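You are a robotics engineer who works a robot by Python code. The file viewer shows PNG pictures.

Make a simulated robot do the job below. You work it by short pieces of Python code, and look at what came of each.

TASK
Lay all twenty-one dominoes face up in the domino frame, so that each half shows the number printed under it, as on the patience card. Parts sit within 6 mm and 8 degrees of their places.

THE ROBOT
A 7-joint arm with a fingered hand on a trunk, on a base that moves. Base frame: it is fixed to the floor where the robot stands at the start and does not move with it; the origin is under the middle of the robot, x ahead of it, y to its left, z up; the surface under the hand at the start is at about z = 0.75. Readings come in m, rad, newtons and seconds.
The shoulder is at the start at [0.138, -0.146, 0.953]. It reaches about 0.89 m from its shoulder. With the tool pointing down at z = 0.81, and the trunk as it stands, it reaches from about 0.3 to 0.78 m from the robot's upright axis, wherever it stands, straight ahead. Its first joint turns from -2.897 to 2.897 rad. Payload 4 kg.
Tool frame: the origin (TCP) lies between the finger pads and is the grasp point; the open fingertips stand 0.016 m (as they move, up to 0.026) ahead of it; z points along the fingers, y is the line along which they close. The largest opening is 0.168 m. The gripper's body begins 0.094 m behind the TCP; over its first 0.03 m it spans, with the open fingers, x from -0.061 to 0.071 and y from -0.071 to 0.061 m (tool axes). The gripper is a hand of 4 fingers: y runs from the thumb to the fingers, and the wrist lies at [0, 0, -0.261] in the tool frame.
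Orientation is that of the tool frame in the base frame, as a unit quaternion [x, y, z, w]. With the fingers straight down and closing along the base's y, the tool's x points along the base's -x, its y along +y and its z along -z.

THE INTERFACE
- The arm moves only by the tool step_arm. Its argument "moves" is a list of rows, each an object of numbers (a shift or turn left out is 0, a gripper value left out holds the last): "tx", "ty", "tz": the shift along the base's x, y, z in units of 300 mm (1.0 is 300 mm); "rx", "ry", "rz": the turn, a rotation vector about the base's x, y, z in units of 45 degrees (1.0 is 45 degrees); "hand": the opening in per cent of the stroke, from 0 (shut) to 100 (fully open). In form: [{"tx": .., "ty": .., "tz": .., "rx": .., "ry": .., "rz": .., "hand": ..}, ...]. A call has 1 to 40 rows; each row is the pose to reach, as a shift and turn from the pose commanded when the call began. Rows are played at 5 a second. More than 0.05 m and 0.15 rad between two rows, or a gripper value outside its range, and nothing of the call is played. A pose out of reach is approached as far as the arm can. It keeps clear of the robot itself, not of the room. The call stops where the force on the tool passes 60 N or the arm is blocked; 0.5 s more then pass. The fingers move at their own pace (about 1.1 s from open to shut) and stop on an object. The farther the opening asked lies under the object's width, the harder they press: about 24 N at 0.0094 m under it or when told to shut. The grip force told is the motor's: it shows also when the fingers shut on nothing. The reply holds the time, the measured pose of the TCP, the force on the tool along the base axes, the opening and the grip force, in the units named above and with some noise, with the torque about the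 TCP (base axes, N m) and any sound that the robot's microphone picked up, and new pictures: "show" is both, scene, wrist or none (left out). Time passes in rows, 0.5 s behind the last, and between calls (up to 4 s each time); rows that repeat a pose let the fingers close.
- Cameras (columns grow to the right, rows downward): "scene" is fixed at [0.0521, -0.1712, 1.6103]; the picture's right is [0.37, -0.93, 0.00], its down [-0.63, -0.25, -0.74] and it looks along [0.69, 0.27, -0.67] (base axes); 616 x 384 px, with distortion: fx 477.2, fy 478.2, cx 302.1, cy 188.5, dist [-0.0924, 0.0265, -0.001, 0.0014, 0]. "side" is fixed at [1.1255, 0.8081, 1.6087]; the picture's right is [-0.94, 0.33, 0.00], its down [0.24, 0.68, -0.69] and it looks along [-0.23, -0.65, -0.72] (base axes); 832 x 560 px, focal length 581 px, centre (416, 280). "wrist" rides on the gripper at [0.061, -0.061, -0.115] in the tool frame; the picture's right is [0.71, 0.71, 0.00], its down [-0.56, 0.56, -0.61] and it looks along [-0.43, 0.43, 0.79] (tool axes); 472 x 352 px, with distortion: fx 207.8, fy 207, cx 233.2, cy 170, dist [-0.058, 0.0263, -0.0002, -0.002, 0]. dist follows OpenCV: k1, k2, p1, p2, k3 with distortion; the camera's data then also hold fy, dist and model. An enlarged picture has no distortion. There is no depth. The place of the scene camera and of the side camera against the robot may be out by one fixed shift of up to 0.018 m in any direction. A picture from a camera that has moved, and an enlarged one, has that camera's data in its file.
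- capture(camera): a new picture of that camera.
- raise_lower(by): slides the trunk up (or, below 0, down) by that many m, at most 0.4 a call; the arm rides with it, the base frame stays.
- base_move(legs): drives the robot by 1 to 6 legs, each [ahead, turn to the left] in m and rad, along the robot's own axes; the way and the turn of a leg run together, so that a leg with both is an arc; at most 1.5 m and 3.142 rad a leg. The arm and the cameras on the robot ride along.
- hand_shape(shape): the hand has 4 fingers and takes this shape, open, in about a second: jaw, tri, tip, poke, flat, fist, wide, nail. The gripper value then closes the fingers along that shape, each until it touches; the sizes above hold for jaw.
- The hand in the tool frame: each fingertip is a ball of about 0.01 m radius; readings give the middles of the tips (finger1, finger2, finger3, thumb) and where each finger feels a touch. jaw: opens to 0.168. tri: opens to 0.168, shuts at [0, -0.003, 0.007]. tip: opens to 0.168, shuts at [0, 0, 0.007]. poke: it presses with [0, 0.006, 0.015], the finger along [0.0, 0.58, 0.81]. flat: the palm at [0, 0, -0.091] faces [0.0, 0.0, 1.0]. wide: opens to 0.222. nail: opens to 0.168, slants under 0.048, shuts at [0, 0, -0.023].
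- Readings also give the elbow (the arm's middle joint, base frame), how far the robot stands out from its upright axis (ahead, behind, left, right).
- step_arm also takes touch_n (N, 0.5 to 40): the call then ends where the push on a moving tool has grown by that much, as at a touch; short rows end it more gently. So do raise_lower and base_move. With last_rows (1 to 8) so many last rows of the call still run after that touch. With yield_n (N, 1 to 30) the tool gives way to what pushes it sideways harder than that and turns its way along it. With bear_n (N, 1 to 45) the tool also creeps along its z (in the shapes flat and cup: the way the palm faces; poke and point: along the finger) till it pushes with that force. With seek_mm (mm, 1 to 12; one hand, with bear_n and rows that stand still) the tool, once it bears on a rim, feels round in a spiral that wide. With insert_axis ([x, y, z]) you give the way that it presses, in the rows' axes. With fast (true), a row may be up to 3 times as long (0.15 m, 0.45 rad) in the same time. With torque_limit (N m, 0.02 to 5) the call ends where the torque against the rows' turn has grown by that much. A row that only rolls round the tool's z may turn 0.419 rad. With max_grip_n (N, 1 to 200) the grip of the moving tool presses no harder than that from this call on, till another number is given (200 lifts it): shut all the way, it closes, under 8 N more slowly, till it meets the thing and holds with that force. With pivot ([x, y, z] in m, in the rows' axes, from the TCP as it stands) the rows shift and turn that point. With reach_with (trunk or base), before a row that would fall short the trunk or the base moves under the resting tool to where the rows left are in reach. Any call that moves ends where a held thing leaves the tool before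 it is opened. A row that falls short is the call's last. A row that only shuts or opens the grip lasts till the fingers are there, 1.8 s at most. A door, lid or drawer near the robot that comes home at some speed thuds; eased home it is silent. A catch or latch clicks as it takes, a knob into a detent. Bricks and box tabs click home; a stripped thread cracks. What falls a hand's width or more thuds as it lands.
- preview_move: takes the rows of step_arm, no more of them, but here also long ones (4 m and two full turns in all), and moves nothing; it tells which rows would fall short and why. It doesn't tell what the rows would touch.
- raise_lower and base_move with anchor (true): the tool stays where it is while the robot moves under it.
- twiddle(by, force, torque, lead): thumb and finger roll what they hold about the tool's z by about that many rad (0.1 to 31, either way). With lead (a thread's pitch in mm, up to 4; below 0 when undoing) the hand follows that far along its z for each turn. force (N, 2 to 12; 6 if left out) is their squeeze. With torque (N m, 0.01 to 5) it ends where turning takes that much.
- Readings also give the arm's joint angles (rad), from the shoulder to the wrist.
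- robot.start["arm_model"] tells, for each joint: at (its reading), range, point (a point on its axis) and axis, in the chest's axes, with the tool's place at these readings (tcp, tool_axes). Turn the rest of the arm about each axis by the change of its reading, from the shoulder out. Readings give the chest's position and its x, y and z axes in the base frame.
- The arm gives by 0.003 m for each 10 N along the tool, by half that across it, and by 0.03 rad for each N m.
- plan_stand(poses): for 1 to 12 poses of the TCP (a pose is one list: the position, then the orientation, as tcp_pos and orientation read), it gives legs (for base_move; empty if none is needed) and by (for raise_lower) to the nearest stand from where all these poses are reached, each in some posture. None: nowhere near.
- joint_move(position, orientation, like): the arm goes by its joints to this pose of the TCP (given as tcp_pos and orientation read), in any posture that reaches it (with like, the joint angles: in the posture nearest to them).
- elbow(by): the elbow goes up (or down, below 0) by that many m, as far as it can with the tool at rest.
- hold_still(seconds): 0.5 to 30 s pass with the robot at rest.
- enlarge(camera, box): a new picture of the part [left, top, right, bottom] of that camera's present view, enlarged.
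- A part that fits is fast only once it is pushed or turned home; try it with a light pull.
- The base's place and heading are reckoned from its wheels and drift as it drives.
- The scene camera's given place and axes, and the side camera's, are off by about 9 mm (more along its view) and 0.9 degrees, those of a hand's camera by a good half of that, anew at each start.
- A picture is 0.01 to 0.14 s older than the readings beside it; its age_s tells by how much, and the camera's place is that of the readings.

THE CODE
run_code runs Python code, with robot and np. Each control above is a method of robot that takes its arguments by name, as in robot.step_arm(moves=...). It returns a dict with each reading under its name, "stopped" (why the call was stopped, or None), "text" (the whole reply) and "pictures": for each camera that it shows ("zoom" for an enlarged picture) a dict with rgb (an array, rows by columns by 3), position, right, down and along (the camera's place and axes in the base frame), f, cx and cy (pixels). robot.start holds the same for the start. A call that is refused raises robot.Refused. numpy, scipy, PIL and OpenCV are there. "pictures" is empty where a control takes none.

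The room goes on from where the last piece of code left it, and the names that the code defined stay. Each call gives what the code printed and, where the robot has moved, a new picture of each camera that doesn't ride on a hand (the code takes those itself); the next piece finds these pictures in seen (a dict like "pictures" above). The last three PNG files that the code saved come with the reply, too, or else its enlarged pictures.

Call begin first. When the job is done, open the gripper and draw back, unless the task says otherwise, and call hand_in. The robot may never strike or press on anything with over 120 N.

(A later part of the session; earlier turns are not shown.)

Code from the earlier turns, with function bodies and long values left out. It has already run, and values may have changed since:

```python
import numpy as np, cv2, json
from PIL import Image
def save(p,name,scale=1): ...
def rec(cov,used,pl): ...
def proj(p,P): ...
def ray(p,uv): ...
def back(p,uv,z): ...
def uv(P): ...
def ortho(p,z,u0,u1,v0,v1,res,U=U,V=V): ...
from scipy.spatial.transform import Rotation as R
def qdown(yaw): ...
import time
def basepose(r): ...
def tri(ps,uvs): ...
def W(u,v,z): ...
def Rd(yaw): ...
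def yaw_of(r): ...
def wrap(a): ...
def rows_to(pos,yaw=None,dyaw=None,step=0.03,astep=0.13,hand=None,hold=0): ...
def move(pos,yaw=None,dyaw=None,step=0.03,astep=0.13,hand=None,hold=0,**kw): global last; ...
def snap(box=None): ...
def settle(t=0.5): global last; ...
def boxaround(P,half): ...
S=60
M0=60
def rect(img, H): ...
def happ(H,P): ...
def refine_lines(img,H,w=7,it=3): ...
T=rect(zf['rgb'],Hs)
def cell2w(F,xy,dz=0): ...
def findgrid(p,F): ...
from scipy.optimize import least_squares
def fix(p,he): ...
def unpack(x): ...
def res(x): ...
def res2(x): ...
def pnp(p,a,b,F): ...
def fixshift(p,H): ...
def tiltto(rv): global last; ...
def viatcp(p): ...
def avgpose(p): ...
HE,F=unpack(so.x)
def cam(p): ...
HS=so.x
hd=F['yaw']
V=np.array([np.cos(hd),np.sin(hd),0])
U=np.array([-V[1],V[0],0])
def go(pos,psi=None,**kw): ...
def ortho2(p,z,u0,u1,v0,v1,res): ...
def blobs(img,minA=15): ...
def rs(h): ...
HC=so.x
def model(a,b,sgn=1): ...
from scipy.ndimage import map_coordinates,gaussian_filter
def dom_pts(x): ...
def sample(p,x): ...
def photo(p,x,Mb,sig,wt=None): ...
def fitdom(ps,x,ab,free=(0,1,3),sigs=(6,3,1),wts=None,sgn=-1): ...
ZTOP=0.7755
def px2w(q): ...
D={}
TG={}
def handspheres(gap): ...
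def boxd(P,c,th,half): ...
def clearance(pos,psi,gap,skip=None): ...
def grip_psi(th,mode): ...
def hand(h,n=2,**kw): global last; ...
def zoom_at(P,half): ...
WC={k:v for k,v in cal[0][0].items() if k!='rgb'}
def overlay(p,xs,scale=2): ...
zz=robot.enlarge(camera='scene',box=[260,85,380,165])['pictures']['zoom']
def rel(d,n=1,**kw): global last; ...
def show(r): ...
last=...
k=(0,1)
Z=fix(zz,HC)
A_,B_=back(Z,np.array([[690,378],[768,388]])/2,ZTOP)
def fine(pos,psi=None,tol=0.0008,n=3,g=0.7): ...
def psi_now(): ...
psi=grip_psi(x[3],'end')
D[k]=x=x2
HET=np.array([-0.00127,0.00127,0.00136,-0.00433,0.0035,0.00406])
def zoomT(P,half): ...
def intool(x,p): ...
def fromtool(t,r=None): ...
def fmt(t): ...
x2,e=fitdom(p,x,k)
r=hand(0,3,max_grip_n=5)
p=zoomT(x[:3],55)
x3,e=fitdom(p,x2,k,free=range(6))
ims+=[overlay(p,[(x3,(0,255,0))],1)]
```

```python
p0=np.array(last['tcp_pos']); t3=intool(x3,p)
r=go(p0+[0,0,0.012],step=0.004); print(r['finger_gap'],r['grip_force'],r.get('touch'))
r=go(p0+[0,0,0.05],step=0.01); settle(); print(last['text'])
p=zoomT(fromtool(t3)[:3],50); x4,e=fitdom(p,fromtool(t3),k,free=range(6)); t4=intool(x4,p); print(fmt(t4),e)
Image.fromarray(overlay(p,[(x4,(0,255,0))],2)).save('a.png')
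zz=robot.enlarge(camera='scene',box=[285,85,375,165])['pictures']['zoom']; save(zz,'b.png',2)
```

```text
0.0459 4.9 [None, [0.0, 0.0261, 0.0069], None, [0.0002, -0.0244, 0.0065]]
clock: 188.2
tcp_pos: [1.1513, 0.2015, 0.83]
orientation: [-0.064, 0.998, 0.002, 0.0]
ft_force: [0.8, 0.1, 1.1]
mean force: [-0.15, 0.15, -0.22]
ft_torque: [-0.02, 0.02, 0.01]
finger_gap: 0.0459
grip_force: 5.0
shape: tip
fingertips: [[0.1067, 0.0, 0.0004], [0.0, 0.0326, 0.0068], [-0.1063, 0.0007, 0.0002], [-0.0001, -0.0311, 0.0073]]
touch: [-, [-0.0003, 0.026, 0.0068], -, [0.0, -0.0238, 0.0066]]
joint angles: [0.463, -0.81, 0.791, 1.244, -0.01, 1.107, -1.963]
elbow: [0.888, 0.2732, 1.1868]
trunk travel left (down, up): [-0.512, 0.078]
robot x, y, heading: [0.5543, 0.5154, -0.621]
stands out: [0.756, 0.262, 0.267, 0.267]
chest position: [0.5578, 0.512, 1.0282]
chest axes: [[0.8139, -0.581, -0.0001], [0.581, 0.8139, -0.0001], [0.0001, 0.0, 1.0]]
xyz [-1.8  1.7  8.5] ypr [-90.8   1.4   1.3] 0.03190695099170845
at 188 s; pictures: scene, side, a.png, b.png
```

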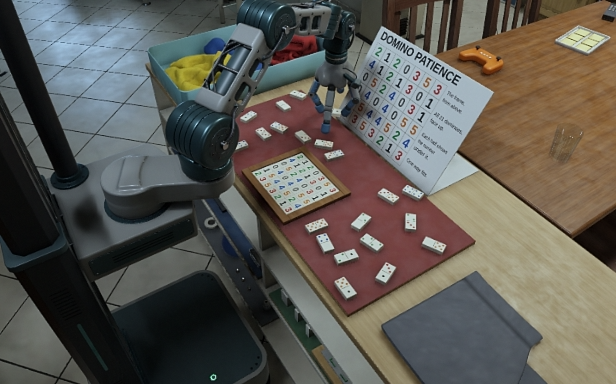

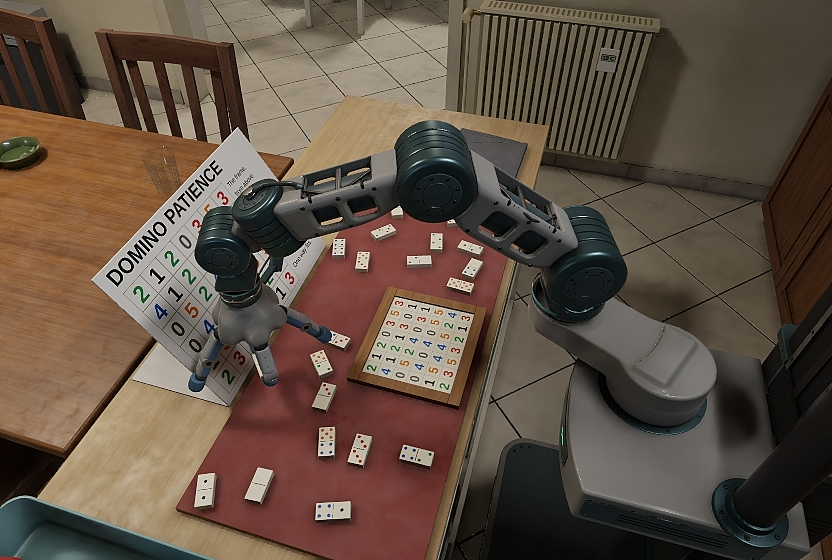

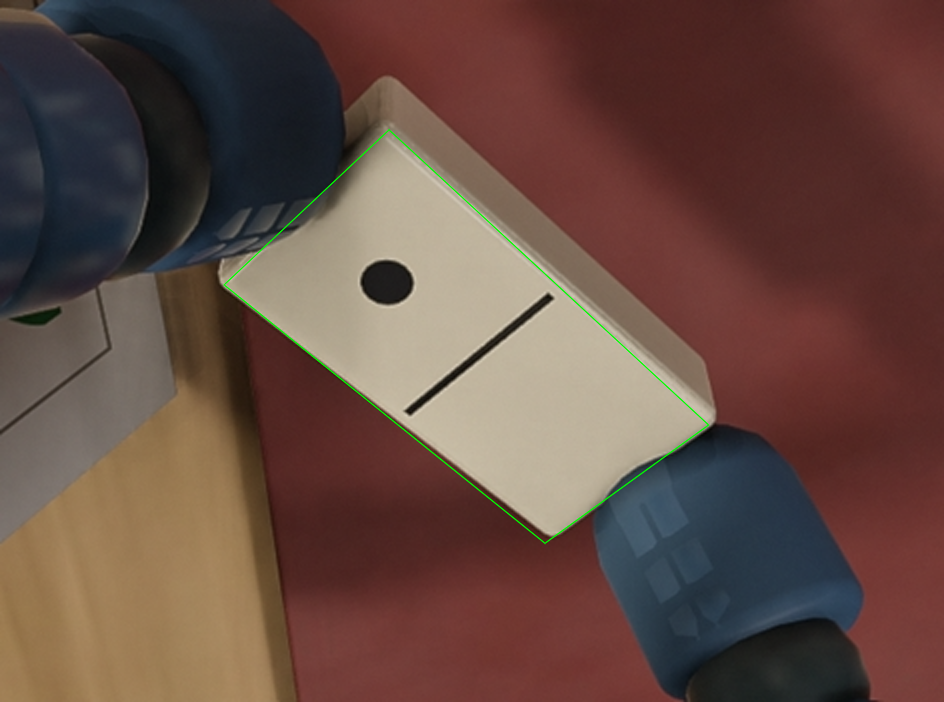

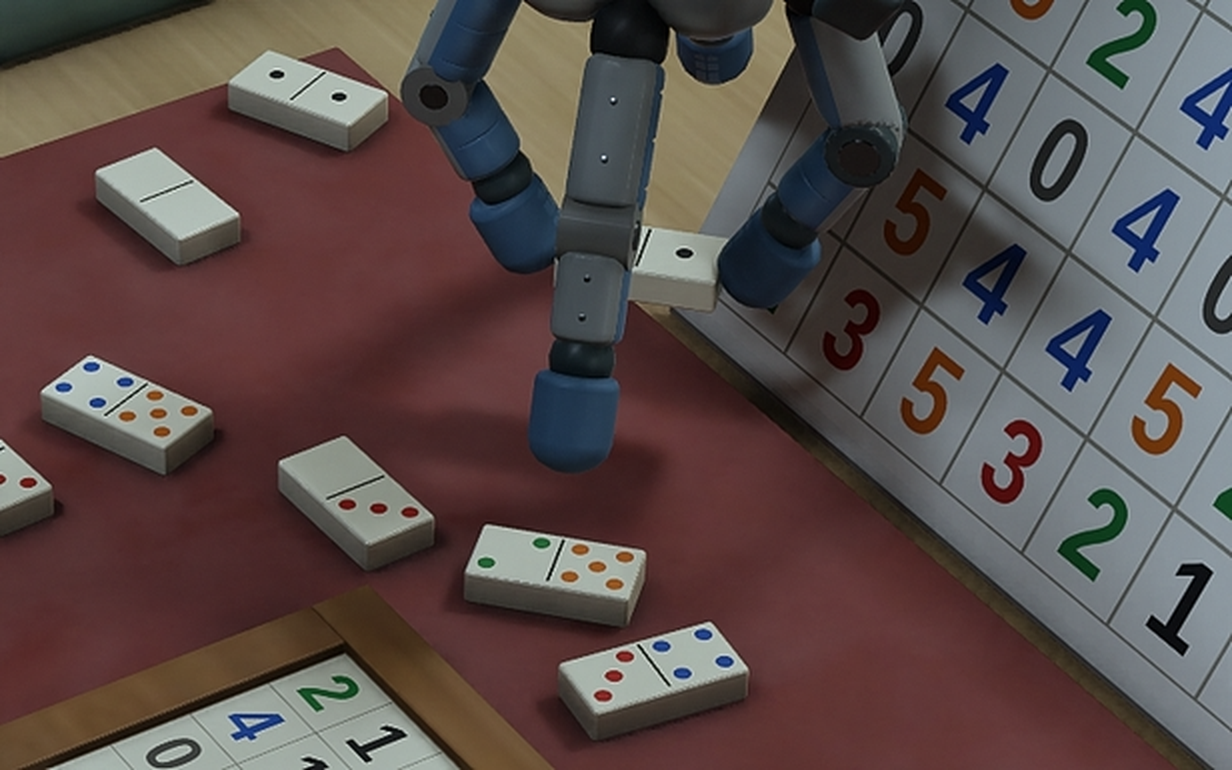

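```python
psi=-np.pi/2
go(W(0.80,0.68,0.85),step=0.02); go(np.r_[F['c'][:2],0.83],psi,step=0.02,astep=0.1); go(np.r_[F['c'][:2],0.797],psi,step=0.008); settle()
def show(r): print(r['clock'],r['finger_gap'],r['grip_force'],r['fingertips'],r.get('touch'))
show(last)
for h in (20,24,26):
    hand(h,3); settle(); show(last)
p=zoomT(fromtool(t4)[:3],50); x4,e=fitdom(p,fromtool(t4),k,free=range(6)); t4=intool(x4,p); print(fmt(t4),e)
Image.fromarray(overlay(p,[(x4,(0,255,0))],2)).save('a.png')
```

```text
197.1 0.0448 5.1 [[0.1096, -0.0003, 0.0001], [0.0, 0.0326, 0.0068], [-0.1023, 0.0002, 0.0015], [0.0002, -0.032, 0.0068]] [None, [0.0002, 0.0245, 0.0075], None, [0.0003, -0.0249, 0.0068]]
198.3 0.0448 5.2 [[0.1096, -0.0003, 0.0001], [0.0, 0.0326, 0.0068], [-0.1023, 0.0002, 0.0015], [0.0002, -0.032, 0.0068]] [None, [-0.0005, 0.0246, 0.0075], None, [-0.0003, -0.0249, 0.006]]
199.6 0.0448 5.0 [[0.1096, -0.0003, 0.0001], [0.0, 0.0326, 0.0068], [-0.1023, 0.0002, 0.0015], [0.0002, -0.032, 0.0068]] [None, [0.0, 0.025, 0.0064], None, [-0.0003, -0.0246, 0.0074]]
200.9 0.0444 0.1 [[0.1096, -0.0003, 0.0001], [0.0, 0.0345, 0.0071], [-0.1023, 0.0002, 0.0015], [-0.0002, -0.0326, 0.0072]] [None, [0.0003, 0.0257, 0.0065], None, [0.0001, -0.0243, 0.0069]]
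xyz [ 4.6 -7.  -7.2] ypr [-103.1  -13.1  -21.6] 0.13675300523725095
at 201 s; pictures: scene, side, a.png
```

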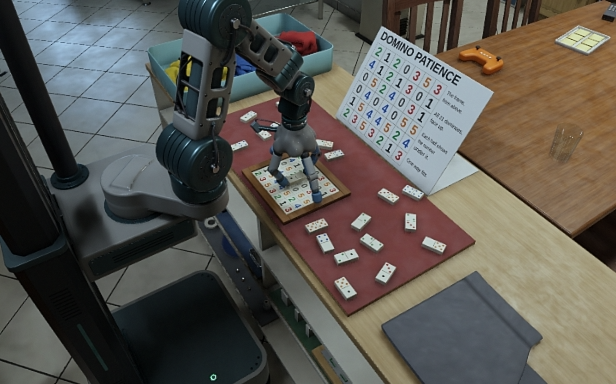

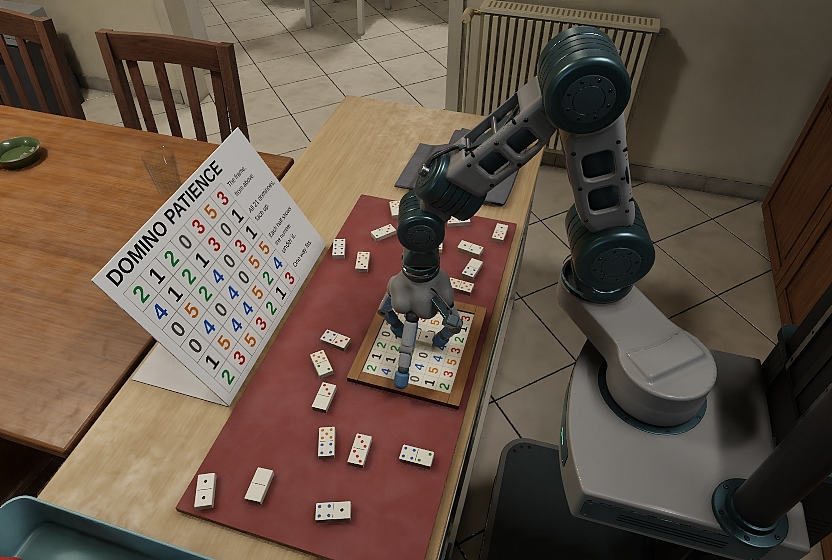

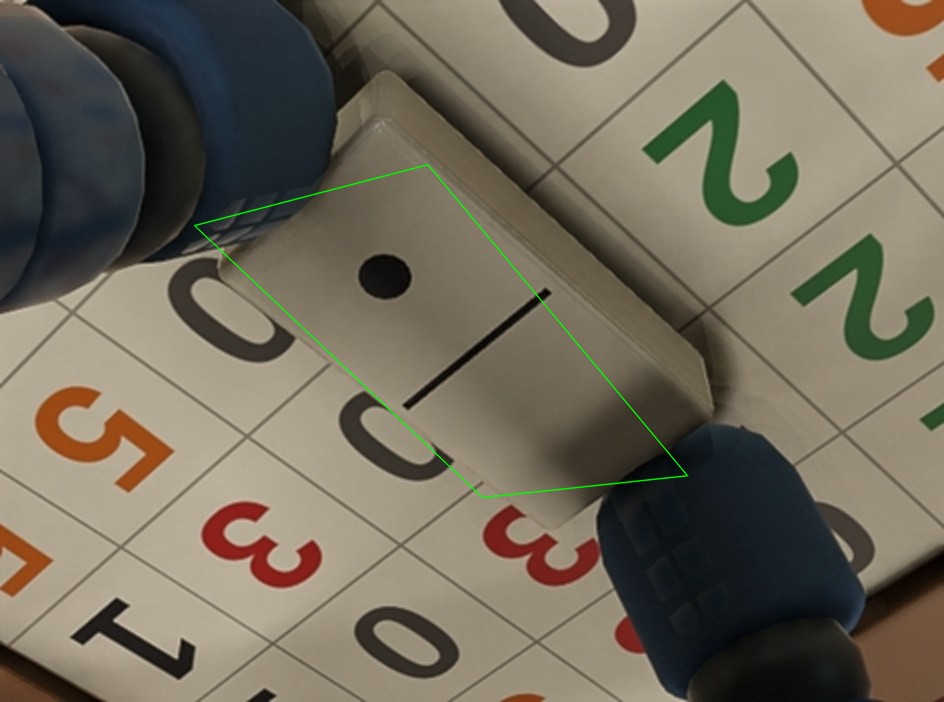

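```python
def normimg(p,P):
    dist=(P-p['position'])@p['along']; kpx=int(0.0075*p['f']/dist)//2*2+1
    key='_n%d'%kpx
    if key not in p:
        I=cv2.GaussianBlur(np.asarray(p['rgb']).astype(np.float32),(0,0),0.7)
        bg=cv2.morphologyEx(cv2.GaussianBlur(I,(0,0),max(0.7,kpx/20)),cv2.MORPH_CLOSE,cv2.getStructuringElement(cv2.MORPH_ELLIPSE,(kpx,kpx)))
        p[key]=(np.clip(I/np.maximum(bg,10),0,1),bg)
    return p[key]
def samp(img,q): return np.stack([map_coordinates(img[...,c],[q[...,1],q[...,0]],order=1,mode='nearest') for c in range(3)],-1)
_MC={}
def fitdom(ps,x,ab,free=(0,1,3),sigs=(5,2,0),prior=None,wts=None):
    if isinstance(ps,dict): ps=[ps]
    x=np.array(x,float); x00=x.copy(); free=list(free); sc_=np.array([1e-3,1e-3,1e-3,.03,.03,.03])[free]
    if ab not in _MC: _MC[ab]=model(*ab,-1)
    ns=[normimg(p,x[:3]) for p in ps]
    for sg in sigs:
        Mb=gaussian_filter(_MC[ab],(np.hypot(sg,.6),np.hypot(sg,.6),0)); xb=x.copy(); ws=[]
        for i,(p,(n,bg)) in enumerate(zip(ps,ns)):
            q=proj(p,dom_pts(xb)); B=samp(bg,q); hh,ww=bg.shape[:2]
            w=((B[...,2]<B[...,0]*1.05)&(B[...,1]>0.72*B[...,0])&(B[...,1]>35)&(q[...,0]>0)&(q[...,0]<ww-1)&(q[...,1]>0)&(q[...,1]<hh-1)).astype(np.uint8)
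            if sg: w=np.ones_like(w)
            else: w=cv2.erode(w,np.ones((5,5),np.uint8))
            ws.append(w[...,None]*(1 if wts is None else wts[i][...,None]))
        def f(d):
            y=xb.copy(); y[free]+=(d-10)*sc_; out=[]
            for p,(n,bg),w in zip(ps,ns,ws):
                I=samp(n,proj(p,dom_pts(y)))
                if sg: I=gaussian_filter(I,(sg,sg,0))
                out.append(((I-Mb)*w).ravel())
            if prior is not None: out.append(np.repeat(((y-x00)/prior)[free]*0.03,100))
            return np.concatenate(out)
        so=least_squares(f,np.full(len(free),10.),diff_step=0.005,loss='soft_l1',f_scale=0.15,max_nfev=25,xtol=1e-4)
        x[free]+=(so.x-10)*sc_
    return x,np.sqrt((so.fun**2).sum()/max(1,3*sum(w.sum() for w in ws)))
t0=np.array([0,0,0.0065,-np.pi/2,0,0])
t_=time.time()
x4,e=fitdom(p,fromtool(t0),k,free=range(6)); print(fmt(intool(x4,p)),e,time.time()-t_)
x4,e=fitdom(p,fromtool(t0),k); print(fmt(intool(x4,p)),e,x4[2]-0.012-0.772)
r=hand(33,3); show(r)
p2=zoomT(x4[:3],50); x5=x4.copy(); x5[2]=0.784; x5[4:]=0; x5,e=fitdom(p2,x5,k); print(fmt(x5-x4),e)
x6,e=fitdom(p2,x5,k,free=(0,1,2,3)); print(x6[2],e)
Image.fromarray(np.hstack([overlay(p,[(x4,(0,255,0))],1),overlay(p2,[(x5,(0,255,0))],1)])).save('a.png')
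```

```text
xyz [ 0.8 -1.2  4.1] ypr [-91.4  -1.8   1.9] 0.03593430472922606 1.0559279918670654
xyz [-0.3 -0.   6.5] ypr [-90.3   0.    0. ] 0.03694581087485174 0.006700000000000039
202.2 0.0564 0.0 [[0.1224, 0.0005, -0.0109], [-0.0002, 0.0374, 0.007], [-0.1232, 0.0003, -0.0119], [-0.0011, -0.0371, 0.0065]] None
xyz [-1.   0.2 -6.7] ypr [2.2 0.  0. ] 0.05741936781511844
0.783928183923861 0.05742166052850475
at 202 s; pictures: scene, side, a.png
```

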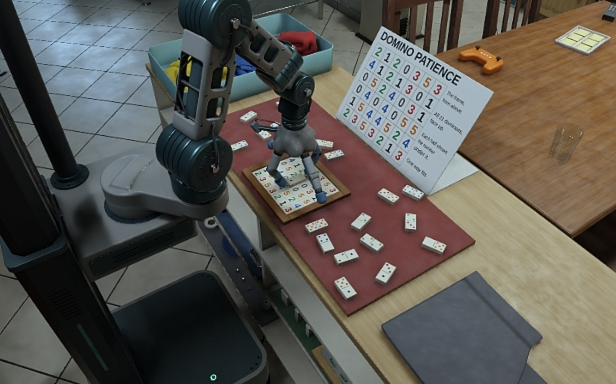

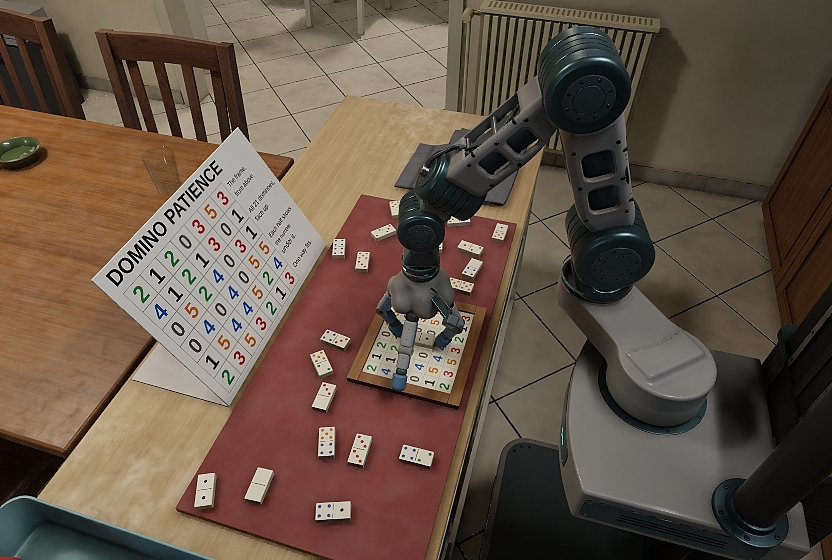

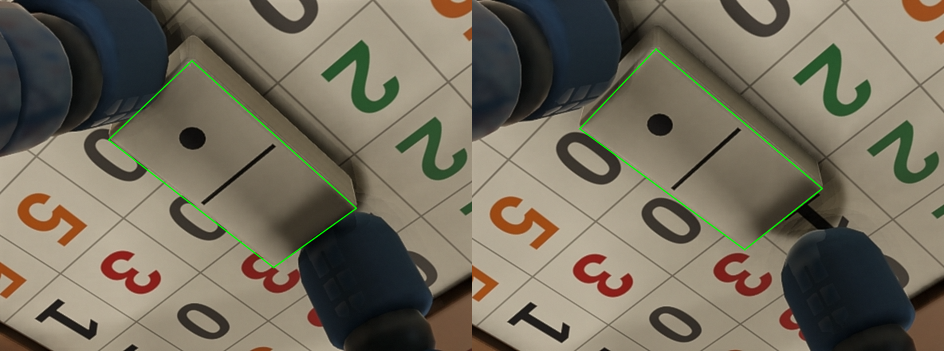

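```python
psi=grip_psi(x5[3],'end'); print(psi,psi_now())
psi=psi_now()+wrap(2*(psi-psi_now()))/2
r=go(np.r_[x5[:2],0.786],psi,step=0.002,touch_n=2.5); print(r['tcp_pos'],r.get('touch'))
r=hand(27,4,max_grip_n=200); show(r); show(settle())
r=hand(25,4); show(r); show(settle(1))
```

```text
-1.5385941673043213 -1.5710461083729936
STOP stopped in row 6: the force on the tool changed by as much as was asked; the commanded pose now lies on the row's line, as far along as the tool got
[0.879, 0.2119, 0.7896] [None, None, None, [-0.0014, -0.0399, 0.0177]]
205.4 0.0474 5.6 [[0.1067, 0.0, 0.0007], [-0.0005, 0.0329, 0.0064], [-0.1073, -0.0006, 0.0018], [-0.0005, -0.0324, 0.006]] [None, [0.0002, 0.027, 0.007], None, [-0.0004, -0.0243, 0.006]]
206.0 0.048 6.0 [[0.1098, -0.0001, -0.0009], [-0.0005, 0.0329, 0.0064], [-0.1109, 0.0004, -0.0022], [0.0003, -0.0312, 0.0057]] [None, [-0.0001, 0.0275, 0.0081], None, [-0.0002, -0.0246, 0.0058]]
207.1 0.0472 13.2 [[0.1013, -0.001, 0.004], [-0.0005, 0.0329, 0.0064], [-0.0994, 0.0, 0.0033], [-0.0001, -0.0302, 0.0063]] [None, [-0.0002, 0.0267, 0.0068], None, [-0.0002, -0.0239, 0.0057]]
208.1 0.0475 14.2 [[0.0986, 0.0001, 0.0053], [-0.0005, 0.0329, 0.0064], [-0.0977, 0.0002, 0.0041], [-0.0001, -0.0302, 0.0063]] [[0.0986, -0.0003, 0.0143], [0.0, 0.0256, 0.0056], [-0.0978, 0.0001, 0.0128], [-0.0005, -0.0237, 0.0062]]
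at 208 s; pictures: scene, side
```

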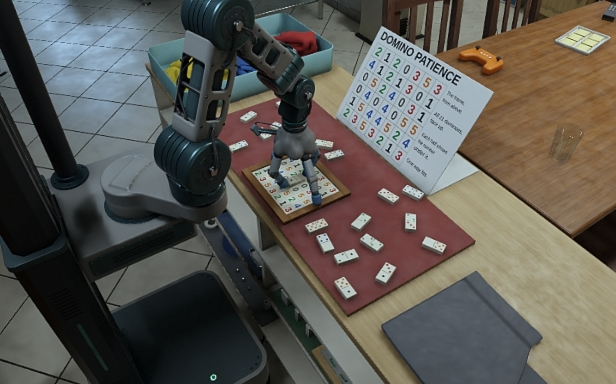

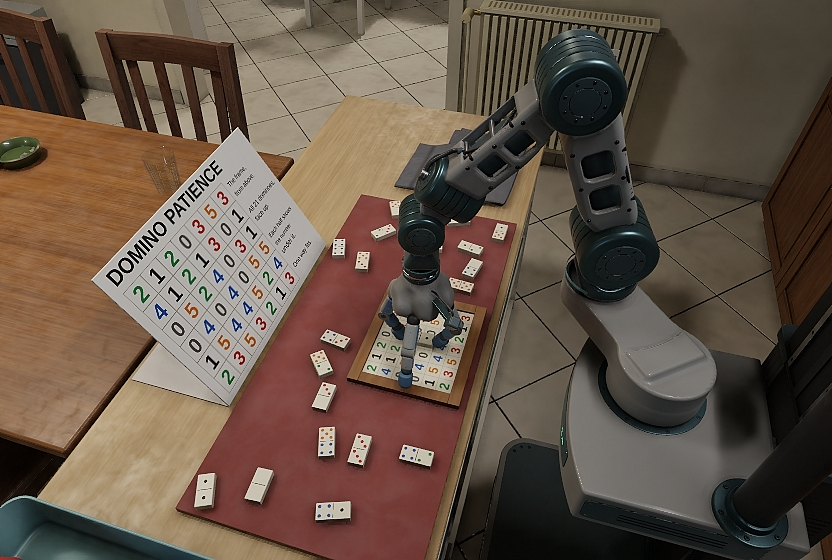

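```python
for g in (2,1):
    r=hand(34,3); show(r)
    r=hand(0,3,max_grip_n=g); show(r); show(settle(1)); show(settle(1))
p0=np.array(last['tcp_pos'])
show(go(p0+[0,0,0.006],step=0.003)); show(settle(2))
p=zoomT(fromtool(t0)[:3],50); x4,e=fitdom(p,fromtool(t0),k); print(fmt(intool(x4,p)),e)
Image.fromarray(overlay(p,[(x4,(0,255,0))],2)).save('a.png')
```

```text
209.8 0.0557 0.1 [[0.0968, 0.0011, 0.0048], [0.0002, 0.0377, 0.0056], [-0.0997, -0.0009, 0.0057], [0.0003, -0.0351, 0.0062]] [[0.0968, -0.0002, 0.0139], None, [-0.0995, 0.0001, 0.0135], None]
211.2 0.0486 1.8 [[0.1168, 0.0006, -0.0073], [-0.0002, 0.0341, 0.0078], [-0.118, -0.0013, -0.008], [-0.0003, -0.0329, 0.0053]] [None, [-0.0006, 0.0295, 0.0102], None, [0.0004, -0.0234, 0.0059]]
212.2 0.0486 1.4 [[0.1166, 0.0001, -0.0064], [-0.0002, 0.0341, 0.0078], [-0.1165, -0.0003, -0.0061], [-0.0003, -0.0329, 0.0053]] [None, [-0.001, 0.029, 0.0096], None, [0.0003, -0.024, 0.0054]]
213.2 0.0486 1.1 [[0.1166, 0.0001, -0.0064], [-0.0002, 0.0341, 0.0078], [-0.1165, -0.0003, -0.0061], [-0.0003, -0.0329, 0.0053]] [None, [-0.0009, 0.0288, 0.0106], None, [0.0002, -0.0237, 0.0061]]
214.6 0.0571 0.1 [[0.1166, 0.0001, -0.0064], [0.0001, 0.0388, 0.0067], [-0.1165, -0.0003, -0.0061], [-0.0004, -0.0359, 0.0066]] [None, [-0.003, 0.0409, 0.0173], None, None]
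215.7 0.0477 1.2 [[0.1226, -0.0001, -0.0102], [-0.0004, 0.0361, 0.0066], [-0.1237, -0.0005, -0.0119], [0.0004, -0.0315, 0.0061]] [None, [-0.0014, 0.0334, 0.0131], None, [-0.0012, -0.0259, 0.0115]]
216.7 0.0477 0.7 [[0.1223, -0.0002, -0.0111], [-0.0004, 0.0361, 0.0066], [-0.1218, -0.0003, -0.0102], [0.0004, -0.0315, 0.0061]] [None, [-0.0007, 0.0334, 0.0121], None, [-0.0013, -0.0256, 0.0099]]
217.7 0.0477 1.0 [[0.1223, -0.0002, -0.0111], [-0.0004, 0.0361, 0.0066], [-0.1218, -0.0003, -0.0102], [0.0004, -0.0315, 0.0061]] [None, [-0.0012, 0.0336, 0.0123], None, [-0.0009, -0.0263, 0.0105]]
218.6 0.047 0.8 [[0.1223, -0.0002, -0.0111], [0.0001, 0.0355, 0.0069], [-0.1218, -0.0003, -0.0102], [0.0004, -0.0315, 0.0061]] [None, [0.0001, 0.0272, 0.0074], None, [0.0008, -0.0234, 0.0071]]
220.6 0.0477 1.1 [[0.1223, -0.0002, -0.0111], [0.0, 0.0354, 0.0057], [-0.1218, -0.0003, -0.0102], [0.0004, -0.0315, 0.0061]] [None, [-0.0003, 0.0271, 0.0072], None, [0.0006, -0.0228, 0.0065]]
xyz [-0.1  2.   6.5] ypr [-89.8  -0.    0. ] 0.04006417713876396
at 221 s; pictures: scene, side, a.png
```

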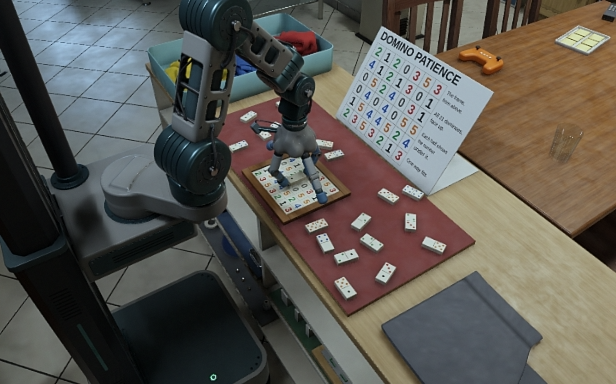

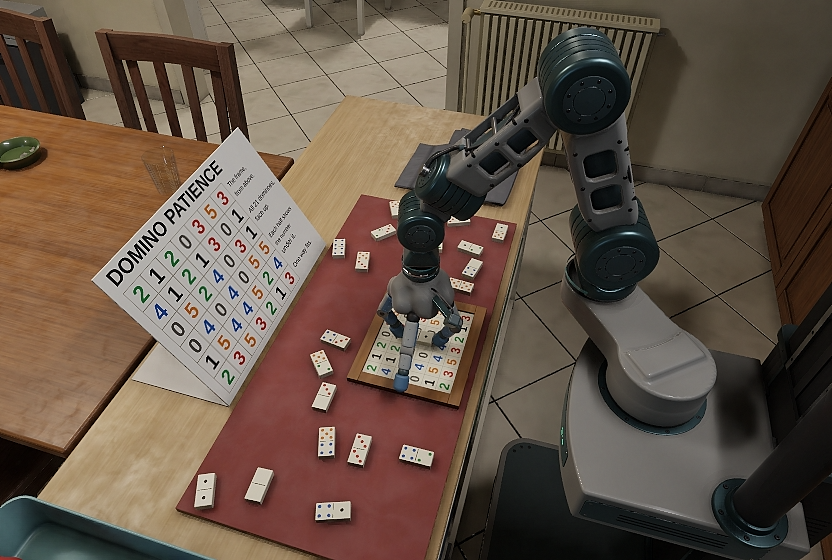

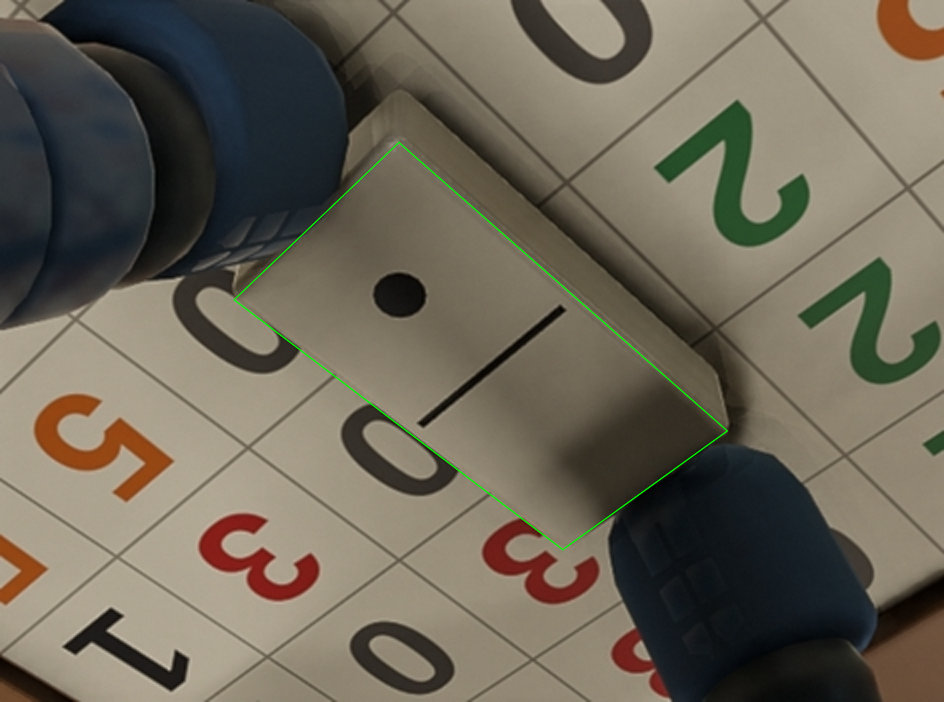

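```python
TH=0.012; ZF=F['c'][2]; ZP=ZF+TH
for kk in TG: TG[kk][2]=ZP
PL={}   # placed dominoes: measured poses
Tf=cv2.GaussianBlur(T.astype(np.float32),(0,0),0.8); Tn=np.clip(Tf/cv2.morphologyEx(Tf,cv2.MORPH_CLOSE,cv2.getStructuringElement(cv2.MORPH_ELLIPSE,(19,19))),0,1)
def boxpoly(p,x,grow=0.0012):
    Rm=R.from_euler('ZYX',x[3:6]).as_matrix()
    c=np.array([[a*(.024+grow),b*(.012+grow),z] for a in(-1,1) for b in(-1,1) for z in(0,-TH)])
    return cv2.convexHull(np.int32(np.round(proj(p,x[:3]+c@Rm.T))))
def shiftcam(p,d,piv):
    q={k_:v for k_,v in p.items() if k_!='avg'}; Rr=R.from_rotvec(d[3:6])
    q['position']=piv+Rr.apply(p['position']-piv)+d[:3]
    for a in('right','down','along'): q[a]=Rr.apply(p[a])
    return q
def align(p,piv,held=None,skip=(),dbg=False):
    n,bg=normimg(p,piv+[0,0,0.015]); hh,ww=n.shape[:2]
    good=((bg[...,2]<bg[...,0]*0.97)&(bg[...,1]>0.78*bg[...,0])&(bg[...,1]>55)).astype(np.uint8); good=cv2.erode(good,np.ones((9,9),np.uint8)); good[:3]=0;good[-3:]=0;good[:,:3]=0;good[:,-3:]=0
    if held is not None: cv2.fillConvexPoly(good,boxpoly(p,held,0.002),0)
    gf=good.copy()
    for kk,x in PL.items(): cv2.fillConvexPoly(gf,boxpoly(p,x,0.003),0)
    def vis(P,m):
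        q=np.round(proj(p,P)).astype(int); ok=(q[:,0]>=0)&(q[:,0]<ww)&(q[:,1]>=0)&(q[:,1]<hh); o=np.zeros(len(P),bool); o[ok]=m[q[ok,1],q[ok,0]]>0; return o
    yy,xx=np.mgrid[M0+8:M0+6*S-8:2,M0+8:M0+7*S-8:2]; Pf=cell2w(F,np.c_[(xx.ravel()-M0)/S,(yy.ravel()-M0)/S]); of=vis(Pf,gf)
    d=np.zeros(6); sc_=np.array([1e-3]*3+[.01]*3); pr=np.array([.003,.003,.002,.003,.003,.01]); pxmm=p['f']/((piv-p['position'])@p['along'])/1000
    for sg in (1.5,0.6,0.25):  # mm
        nb=cv2.GaussianBlur(n,(0,0),max(0.3,sg*pxmm*0.9)); Ps=[Pf[of]]; Vs=[cv2.GaussianBlur(Tn,(0,0),sg*S/26.1)[yy.ravel(),xx.ravel()][of]]
        for kk,x in PL.items():
            if kk in skip: continue
            P=dom_pts(x)[::2,::2].reshape(-1,3); o=vis(P,good); Ps.append(P[o]); Vs.append(gaussian_filter(_MC[kk],(sg/.4,sg/.4,0))[::2,::2].reshape(-1,3)[o])
        P=np.vstack(Ps); Vv=np.vstack(Vs)
        def f(y):
            dd=(y-10)*sc_; return np.r_[(samp(nb,proj(shiftcam(p,dd,piv),P))-Vv).ravel(),np.repeat(dd/pr*0.03,100)]
        so=least_squares(f,d/sc_+10,diff_step=0.005,loss='soft_l1',f_scale=0.1,max_nfev=15,xtol=1e-4); d=(so.x-10)*sc_
    return shiftcam(p,d,piv),d,np.sqrt((so.fun[:-600]**2).mean()),len(P)
def inhand(k,t0,p=None):
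    if p is None: p=zoomT(fromtool(t0)[:3],45)
    x,e=fitdom(p,fromtool(t0),k,free=range(6),prior=np.array([.01,.01,.0003,.3,.05,.05])); return intool(x,p),e,p
def truepose(t):
    x=fromtool(t); p=zoomT(x[:3],85); q,d,e,n=align(p,x[:3],held=x)
    y=x.copy(); y[:3]+=d[:3]; y[3]+=d[5]; return y,d,e,n,q
def err(y,k): 
    e=TG[k]-y; return np.array([e[:3]@U,e[:3]@V,e[2]])*1000,np.degrees(wrap(e[3]))
hand(0,2,max_grip_n=2)
t,e,p=inhand(k,t0); print(fmt(t),e)
def tool_for(t,tg,z):
    psi_=psi_now()+wrap(tg[3]-t[3]-hd-psi_now()); off=Rd(hd+psi_).apply(t[:3])
    return np.r_[tg[:2]-off[:2],z],psi_
go(np.array(last['tcp_pos'])+[0,0,0.012],step=0.006)
pos,psi=tool_for(t,TG[k],0.805); go(pos,psi,step=0.015,hold=1)
t_=time.time(); t,e,p=inhand(k,t); print(fmt(t),e); y,d,e,n,q=truepose(t); print(np.round(d*1000,1),e,n,err(y,k),time.time()-t_)
Image.fromarray(overlay(q,[(y,(0,255,0)),(TG[k],(255,255,0))],2)).save('a.png')
```

```text
xyz [-0.3  2.1  6.2] ypr [-90.1   1.1   1. ] 0.038663104451373394
xyz [-0.1  1.9  5.7] ypr [-90.3   1.    1.3] 0.03656382529886257
[-1.2 -0.7  1.5  1.  -2.  -0.4] 0.04535391587442123 10136 (array([  0.846469  ,  -0.49723548, -15.9181514 ]), np.float64(-0.19793740753665734)) 5.048921585083008
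at 224 s; pictures: scene, side, a.png
```

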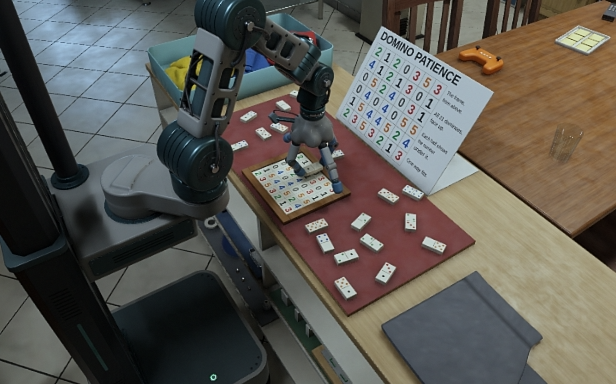

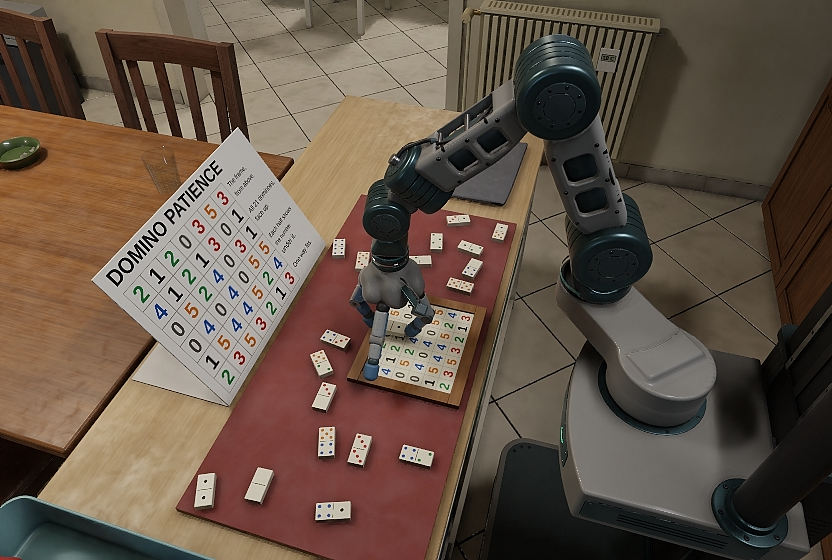

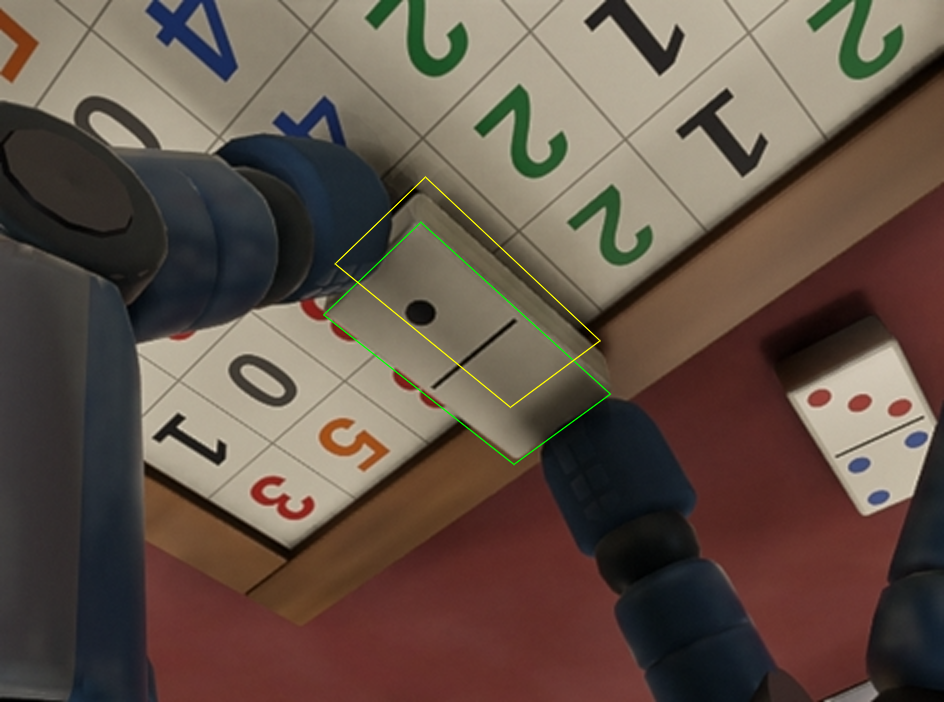

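```python
ZIN=0.006
def inhand(k,t0,p=None):
    t0=np.array(t0); t0[2]=ZIN
    if p is None: p=zoomT(fromtool(t0)[:3],45)
    x,e=fitdom(p,fromtool(t0),k,free=range(6),prior=np.array([.01,.01,.0002,.3,.05,.05])); return intool(x,p),e,p
def nudge(d,dyaw=0,step=0.004,**kw):
    return move(np.array(last['tcp_pos'])+d,dyaw=dyaw,step=step,**kw)
def servo(k,t,h,tol=0.7,tolz=0.8,n=6,tg=None,touch=2.5,verbose=True):
    tg=TG[k] if tg is None else tg
    for i in range(n+1):
        y,d,e,npt,q=truepose(t); ee=tg-y; ee[2]+=h; ea=wrap(ee[3])
        if verbose: print('  servo',np.round(uv(ee[:3]*1000)[0],1),round(np.degrees(ea),1),'fit',round(e,3),npt,np.round(d[:3]*1000,1),last.get('touch') and [c is not None and round(c[2]*1000) for c in last['touch']])
        assert e<0.09 and np.abs(d[:3]).max()<0.005
        ok=np.abs(uv(ee[:3]*1000)[0][:2]).max()<tol and abs(ee[2])*1000<tolz and abs(ea)<0.015
        if ok or i==n: break
        g=1 if i==0 else 0.75
        dd=ee[:3].copy(); dd[:2]*=g
        if abs(dd[2])<0.003: dd[2]*=g
        nudge(dd,ea*g,step=0.003,touch_n=touch); settle()
    return ok,y,q
t,e,p=inhand(k,t); print(fmt(t))
ok,y,q=servo(k,t,0.0058)
print(ok); ims=[overlay(q,[(y,(0,255,0)),(TG[k],(255,255,0))],1)]
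```

```text
xyz [-0.1  1.9  5.7] ypr [-90.3   1.    1.3]
  servo [  0.9  -0.5 -10.1] -0.2 fit 0.042 10143 [-1.2 -0.7  1.5] [False, 6, False, 5]
  servo [ 0.7  0.8 -0.1] 0.4 fit 0.077 11060 [-0.9 -0.9  0.7] [False, 5, False, 6]
  servo [ 0.1  0.5 -0.9] -0.2 fit 0.053 10485 [-2.3 -0.8  0.8] [False, 5, False, 6]
  servo [-0.9 -0.   0.3] 0.1 fit 0.058 10637 [-0.7 -1.   1. ] [False, 6, False, 6]
  servo [ 0.4 -0.4  0.5] 0.1 fit 0.054 10792 [-0.3 -0.4  0.3] [False, 6, False, 6]
True
at 229 s; pictures: scene, side, 334_zoom.png, 337_zoom.png, 340_zoom.png
```

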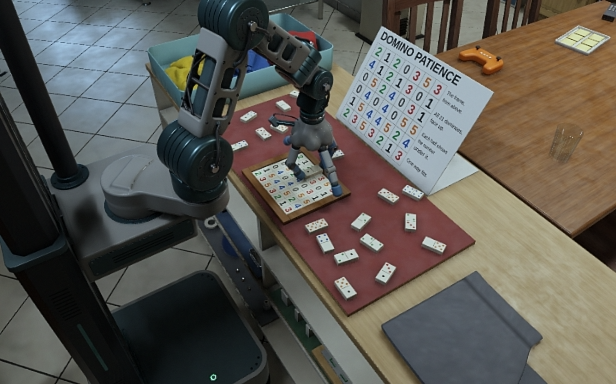

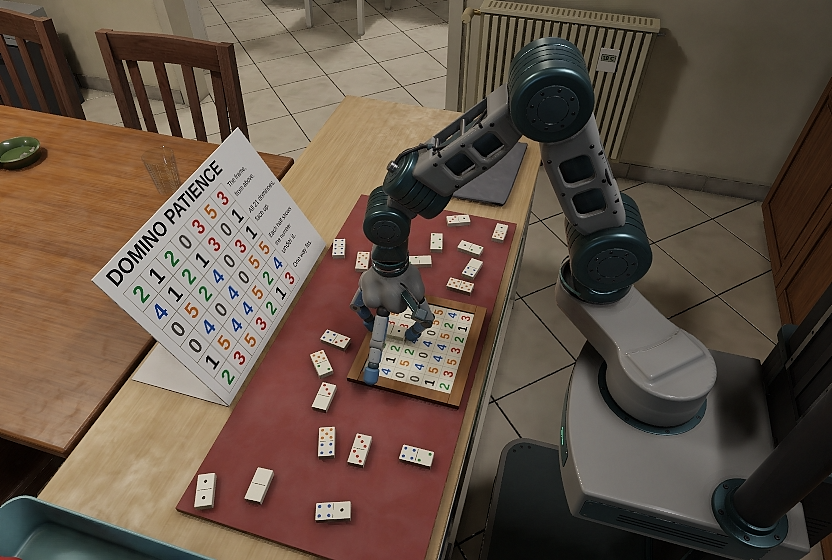

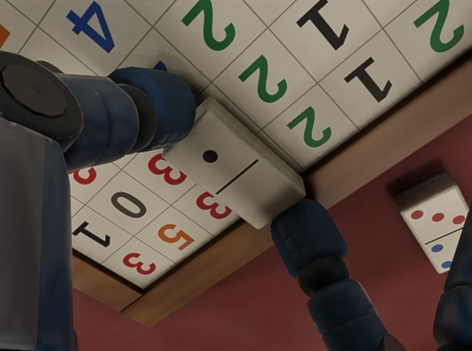

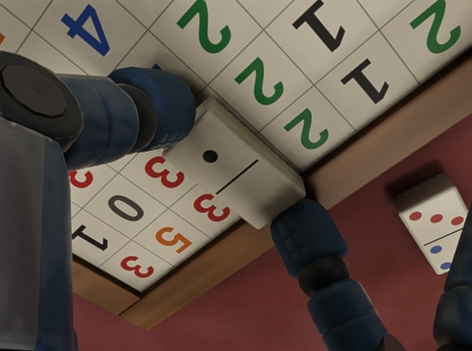

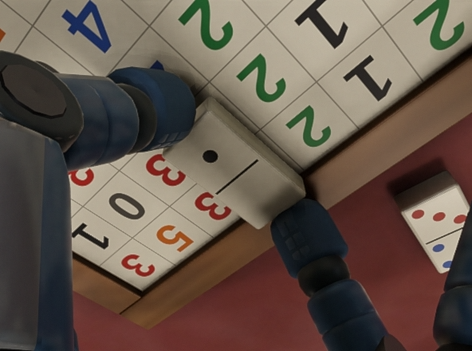

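```python
assert np.abs(err(y,k)[0][:2]).max()<1.2
show(hand(33,2))
nudge([0,0,0.02],step=0.005); nudge([0,0,0.025],step=0.015); settle()
def measure(k,half=70):
    x0_=PL.get(k,TG[k]).copy(); p=zoomT(x0_[:3],half); x,e=fitdom(p,x0_,k)
    q,d,e2,n=align(p,x0_[:3],held=x,skip=(k,)); x,e=fitdom(q,x0_,k)
    x6,e6=fitdom(q,x,k,free=range(6),sigs=(0,),prior=np.array([.01,.01,.003,.3,.2,.2]))
    return x,e,x6,q
x,e,x6,q=measure(k); print(err(x,k),e,fmt(x6-x)); PL[k]=x; D.pop(k)
ims.append(overlay(q,[(x,(0,255,0)),(TG[k],(255,255,0))],1)); Image.fromarray(np.hstack(ims)).save('a.png')
go(W(0.88,0.56,0.87),-1.57)
def sideview(): return fix(robot.enlarge(camera='side',box=[345,283,495,410])['pictures']['zoom'],HS)
def sceneview(): return fix(robot.enlarge(camera='scene',box=[238,142,356,226])['pictures']['zoom'],HC)
sv=sideview(); cv_=sceneview()
xs,e=fitdom(sv,x,k); print('side',err(xs,k),e); xs,e=fitdom(cv_,x,k); print('scene',err(xs,k),e); xs,e=fitdom([sv,cv_],x,k,free=(0,1,2,3)); print('both',err(xs,k),e)
save(sv,'b.png')
```

```text
229.9 0.056 0.0 [[0.1238, -0.0006, -0.0115], [-0.0006, 0.0382, 0.0062], [-0.1228, -0.0007, -0.0113], [-0.0004, -0.037, 0.0071]] None
(array([ 0.22647938, -0.67706465,  0.        ]), np.float64(-0.5436959730978769)) 0.03426046663994726 xyz [-0.1  0.4  1. ] ypr [-0.2  1.1  0.8]
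side (array([  8.92795465, -15.37848947,   0.        ]), np.float64(44.908482342808234)) 0.009238107883729967
scene (array([ 0.34714737, -0.64610458,  0.        ]), np.float64(-0.3556442161127928)) 0.038734576645566635
both (array([ 9.00813826,  5.01507344, -9.00550395]), np.float64(-0.40347006503827854)) 0.03826546782870956
at 234 s; pictures: scene, side, a.png, b.png
```

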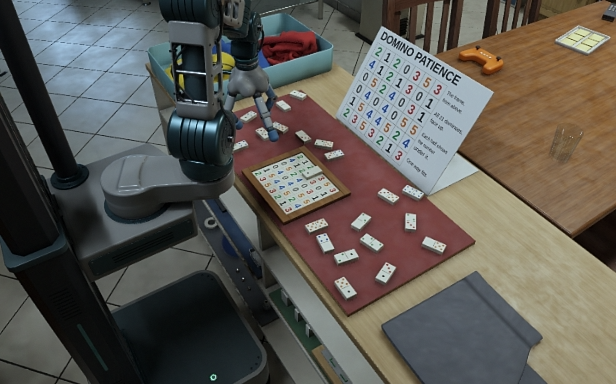

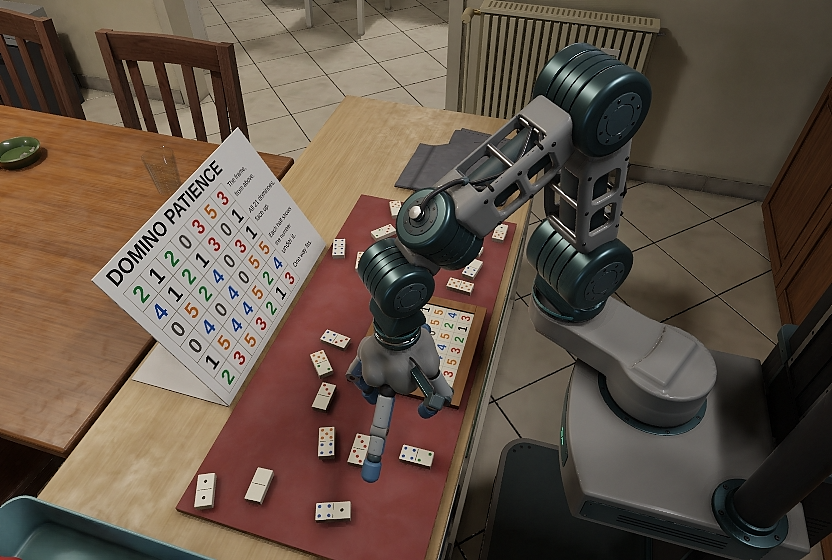

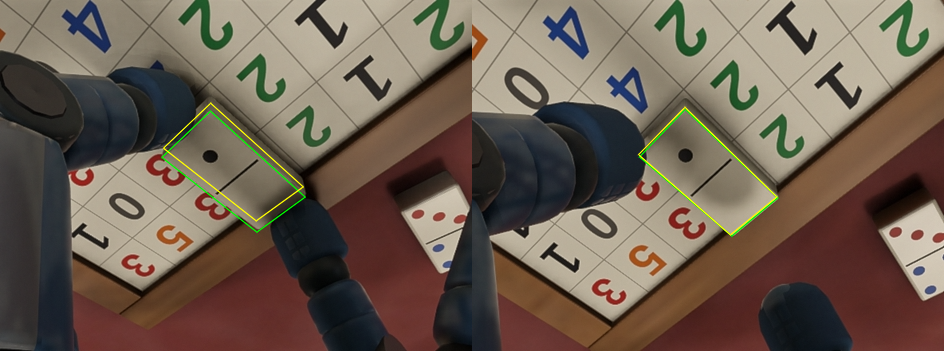

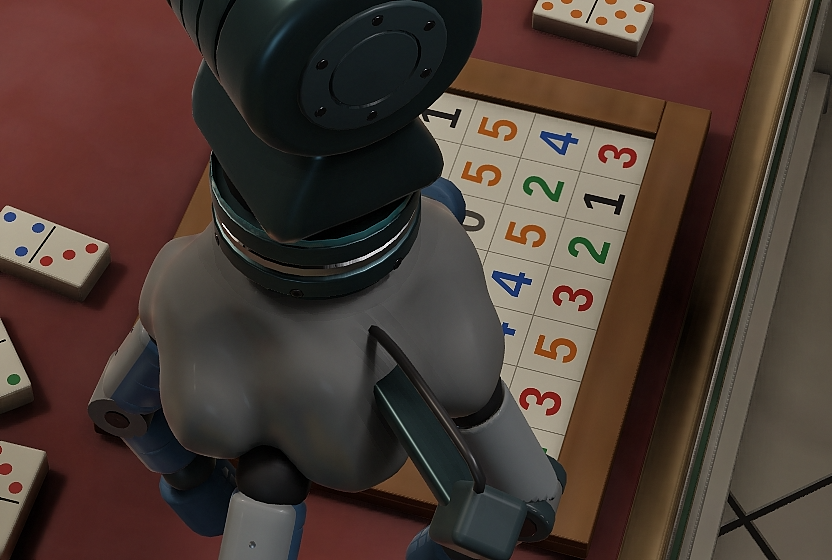

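```python
pw=dict(WC); pw['tcp']=np.zeros(3); pw['q']=np.array([0,0,0,1.]); pw=fix(viatcp(pw),HET)
for nm,q_ in (('thumb knuckle 37',[289/2,240/2]),('finger knuckle 37',[628/2,492/2]),('thumb knuckle 24',[303/2,250/2]),('finger knuckle 24',[620/2,488/2])):
    d=ray(pw,q_)[0]
    print(nm,[np.round(pw['position']+d*(xx-pw['position'][0])/d[0],4) for xx in (0.009,0.012)])
ZTOP=0.7742
def handspheres(gap,idle=True):
    t=gap/2+0.0095; kn=0.055+(gap-0.024)*0.3; out=[]
    for s_ in (1,-1):
        for f in np.linspace(0,1,5):
            out.append((0,s_*(t+(kn-t)*f),0.007-0.033*f,0.0115)); out.append((0,s_*(kn+(0.042-kn)*f),-0.026-0.065*f,0.013))
            if idle: out.append((s_*(0.124-0.08*f),0,-0.012-0.08*f,0.012))
    out+= [(0,0,-0.12,0.062),(0.066,-0.066,-0.125,0.022),(0,0,-0.26,0.07)]
    return np.array(out)
x=D[(4,4)]
for sk in (0,0.2,0.3,0.4):
    print(sk,clearance(np.r_[x[:2],0.780],grip_psi(x[3],'side')+sk,0.037,(4,4)))
```

```text
thumb knuckle 37 [array([ 0.009 , -0.0606, -0.0379]), array([ 0.012 , -0.0606, -0.0426])]
finger knuckle 37 [array([ 0.009 ,  0.065 , -0.0398]), array([ 0.012 ,  0.0573, -0.0444])]
thumb knuckle 24 [array([ 0.009 , -0.0574, -0.0379]), array([ 0.012 , -0.0576, -0.0425])]
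finger knuckle 24 [array([ 0.009 ,  0.0595, -0.0407]), array([ 0.012 ,  0.0522, -0.0452])]
0 (1, 'card')
0.2 (6, 'card')
0.3 (9, 'card')
0.4 (12, 'card')
at 234 s; pictures: none, as the robot has not moved
```

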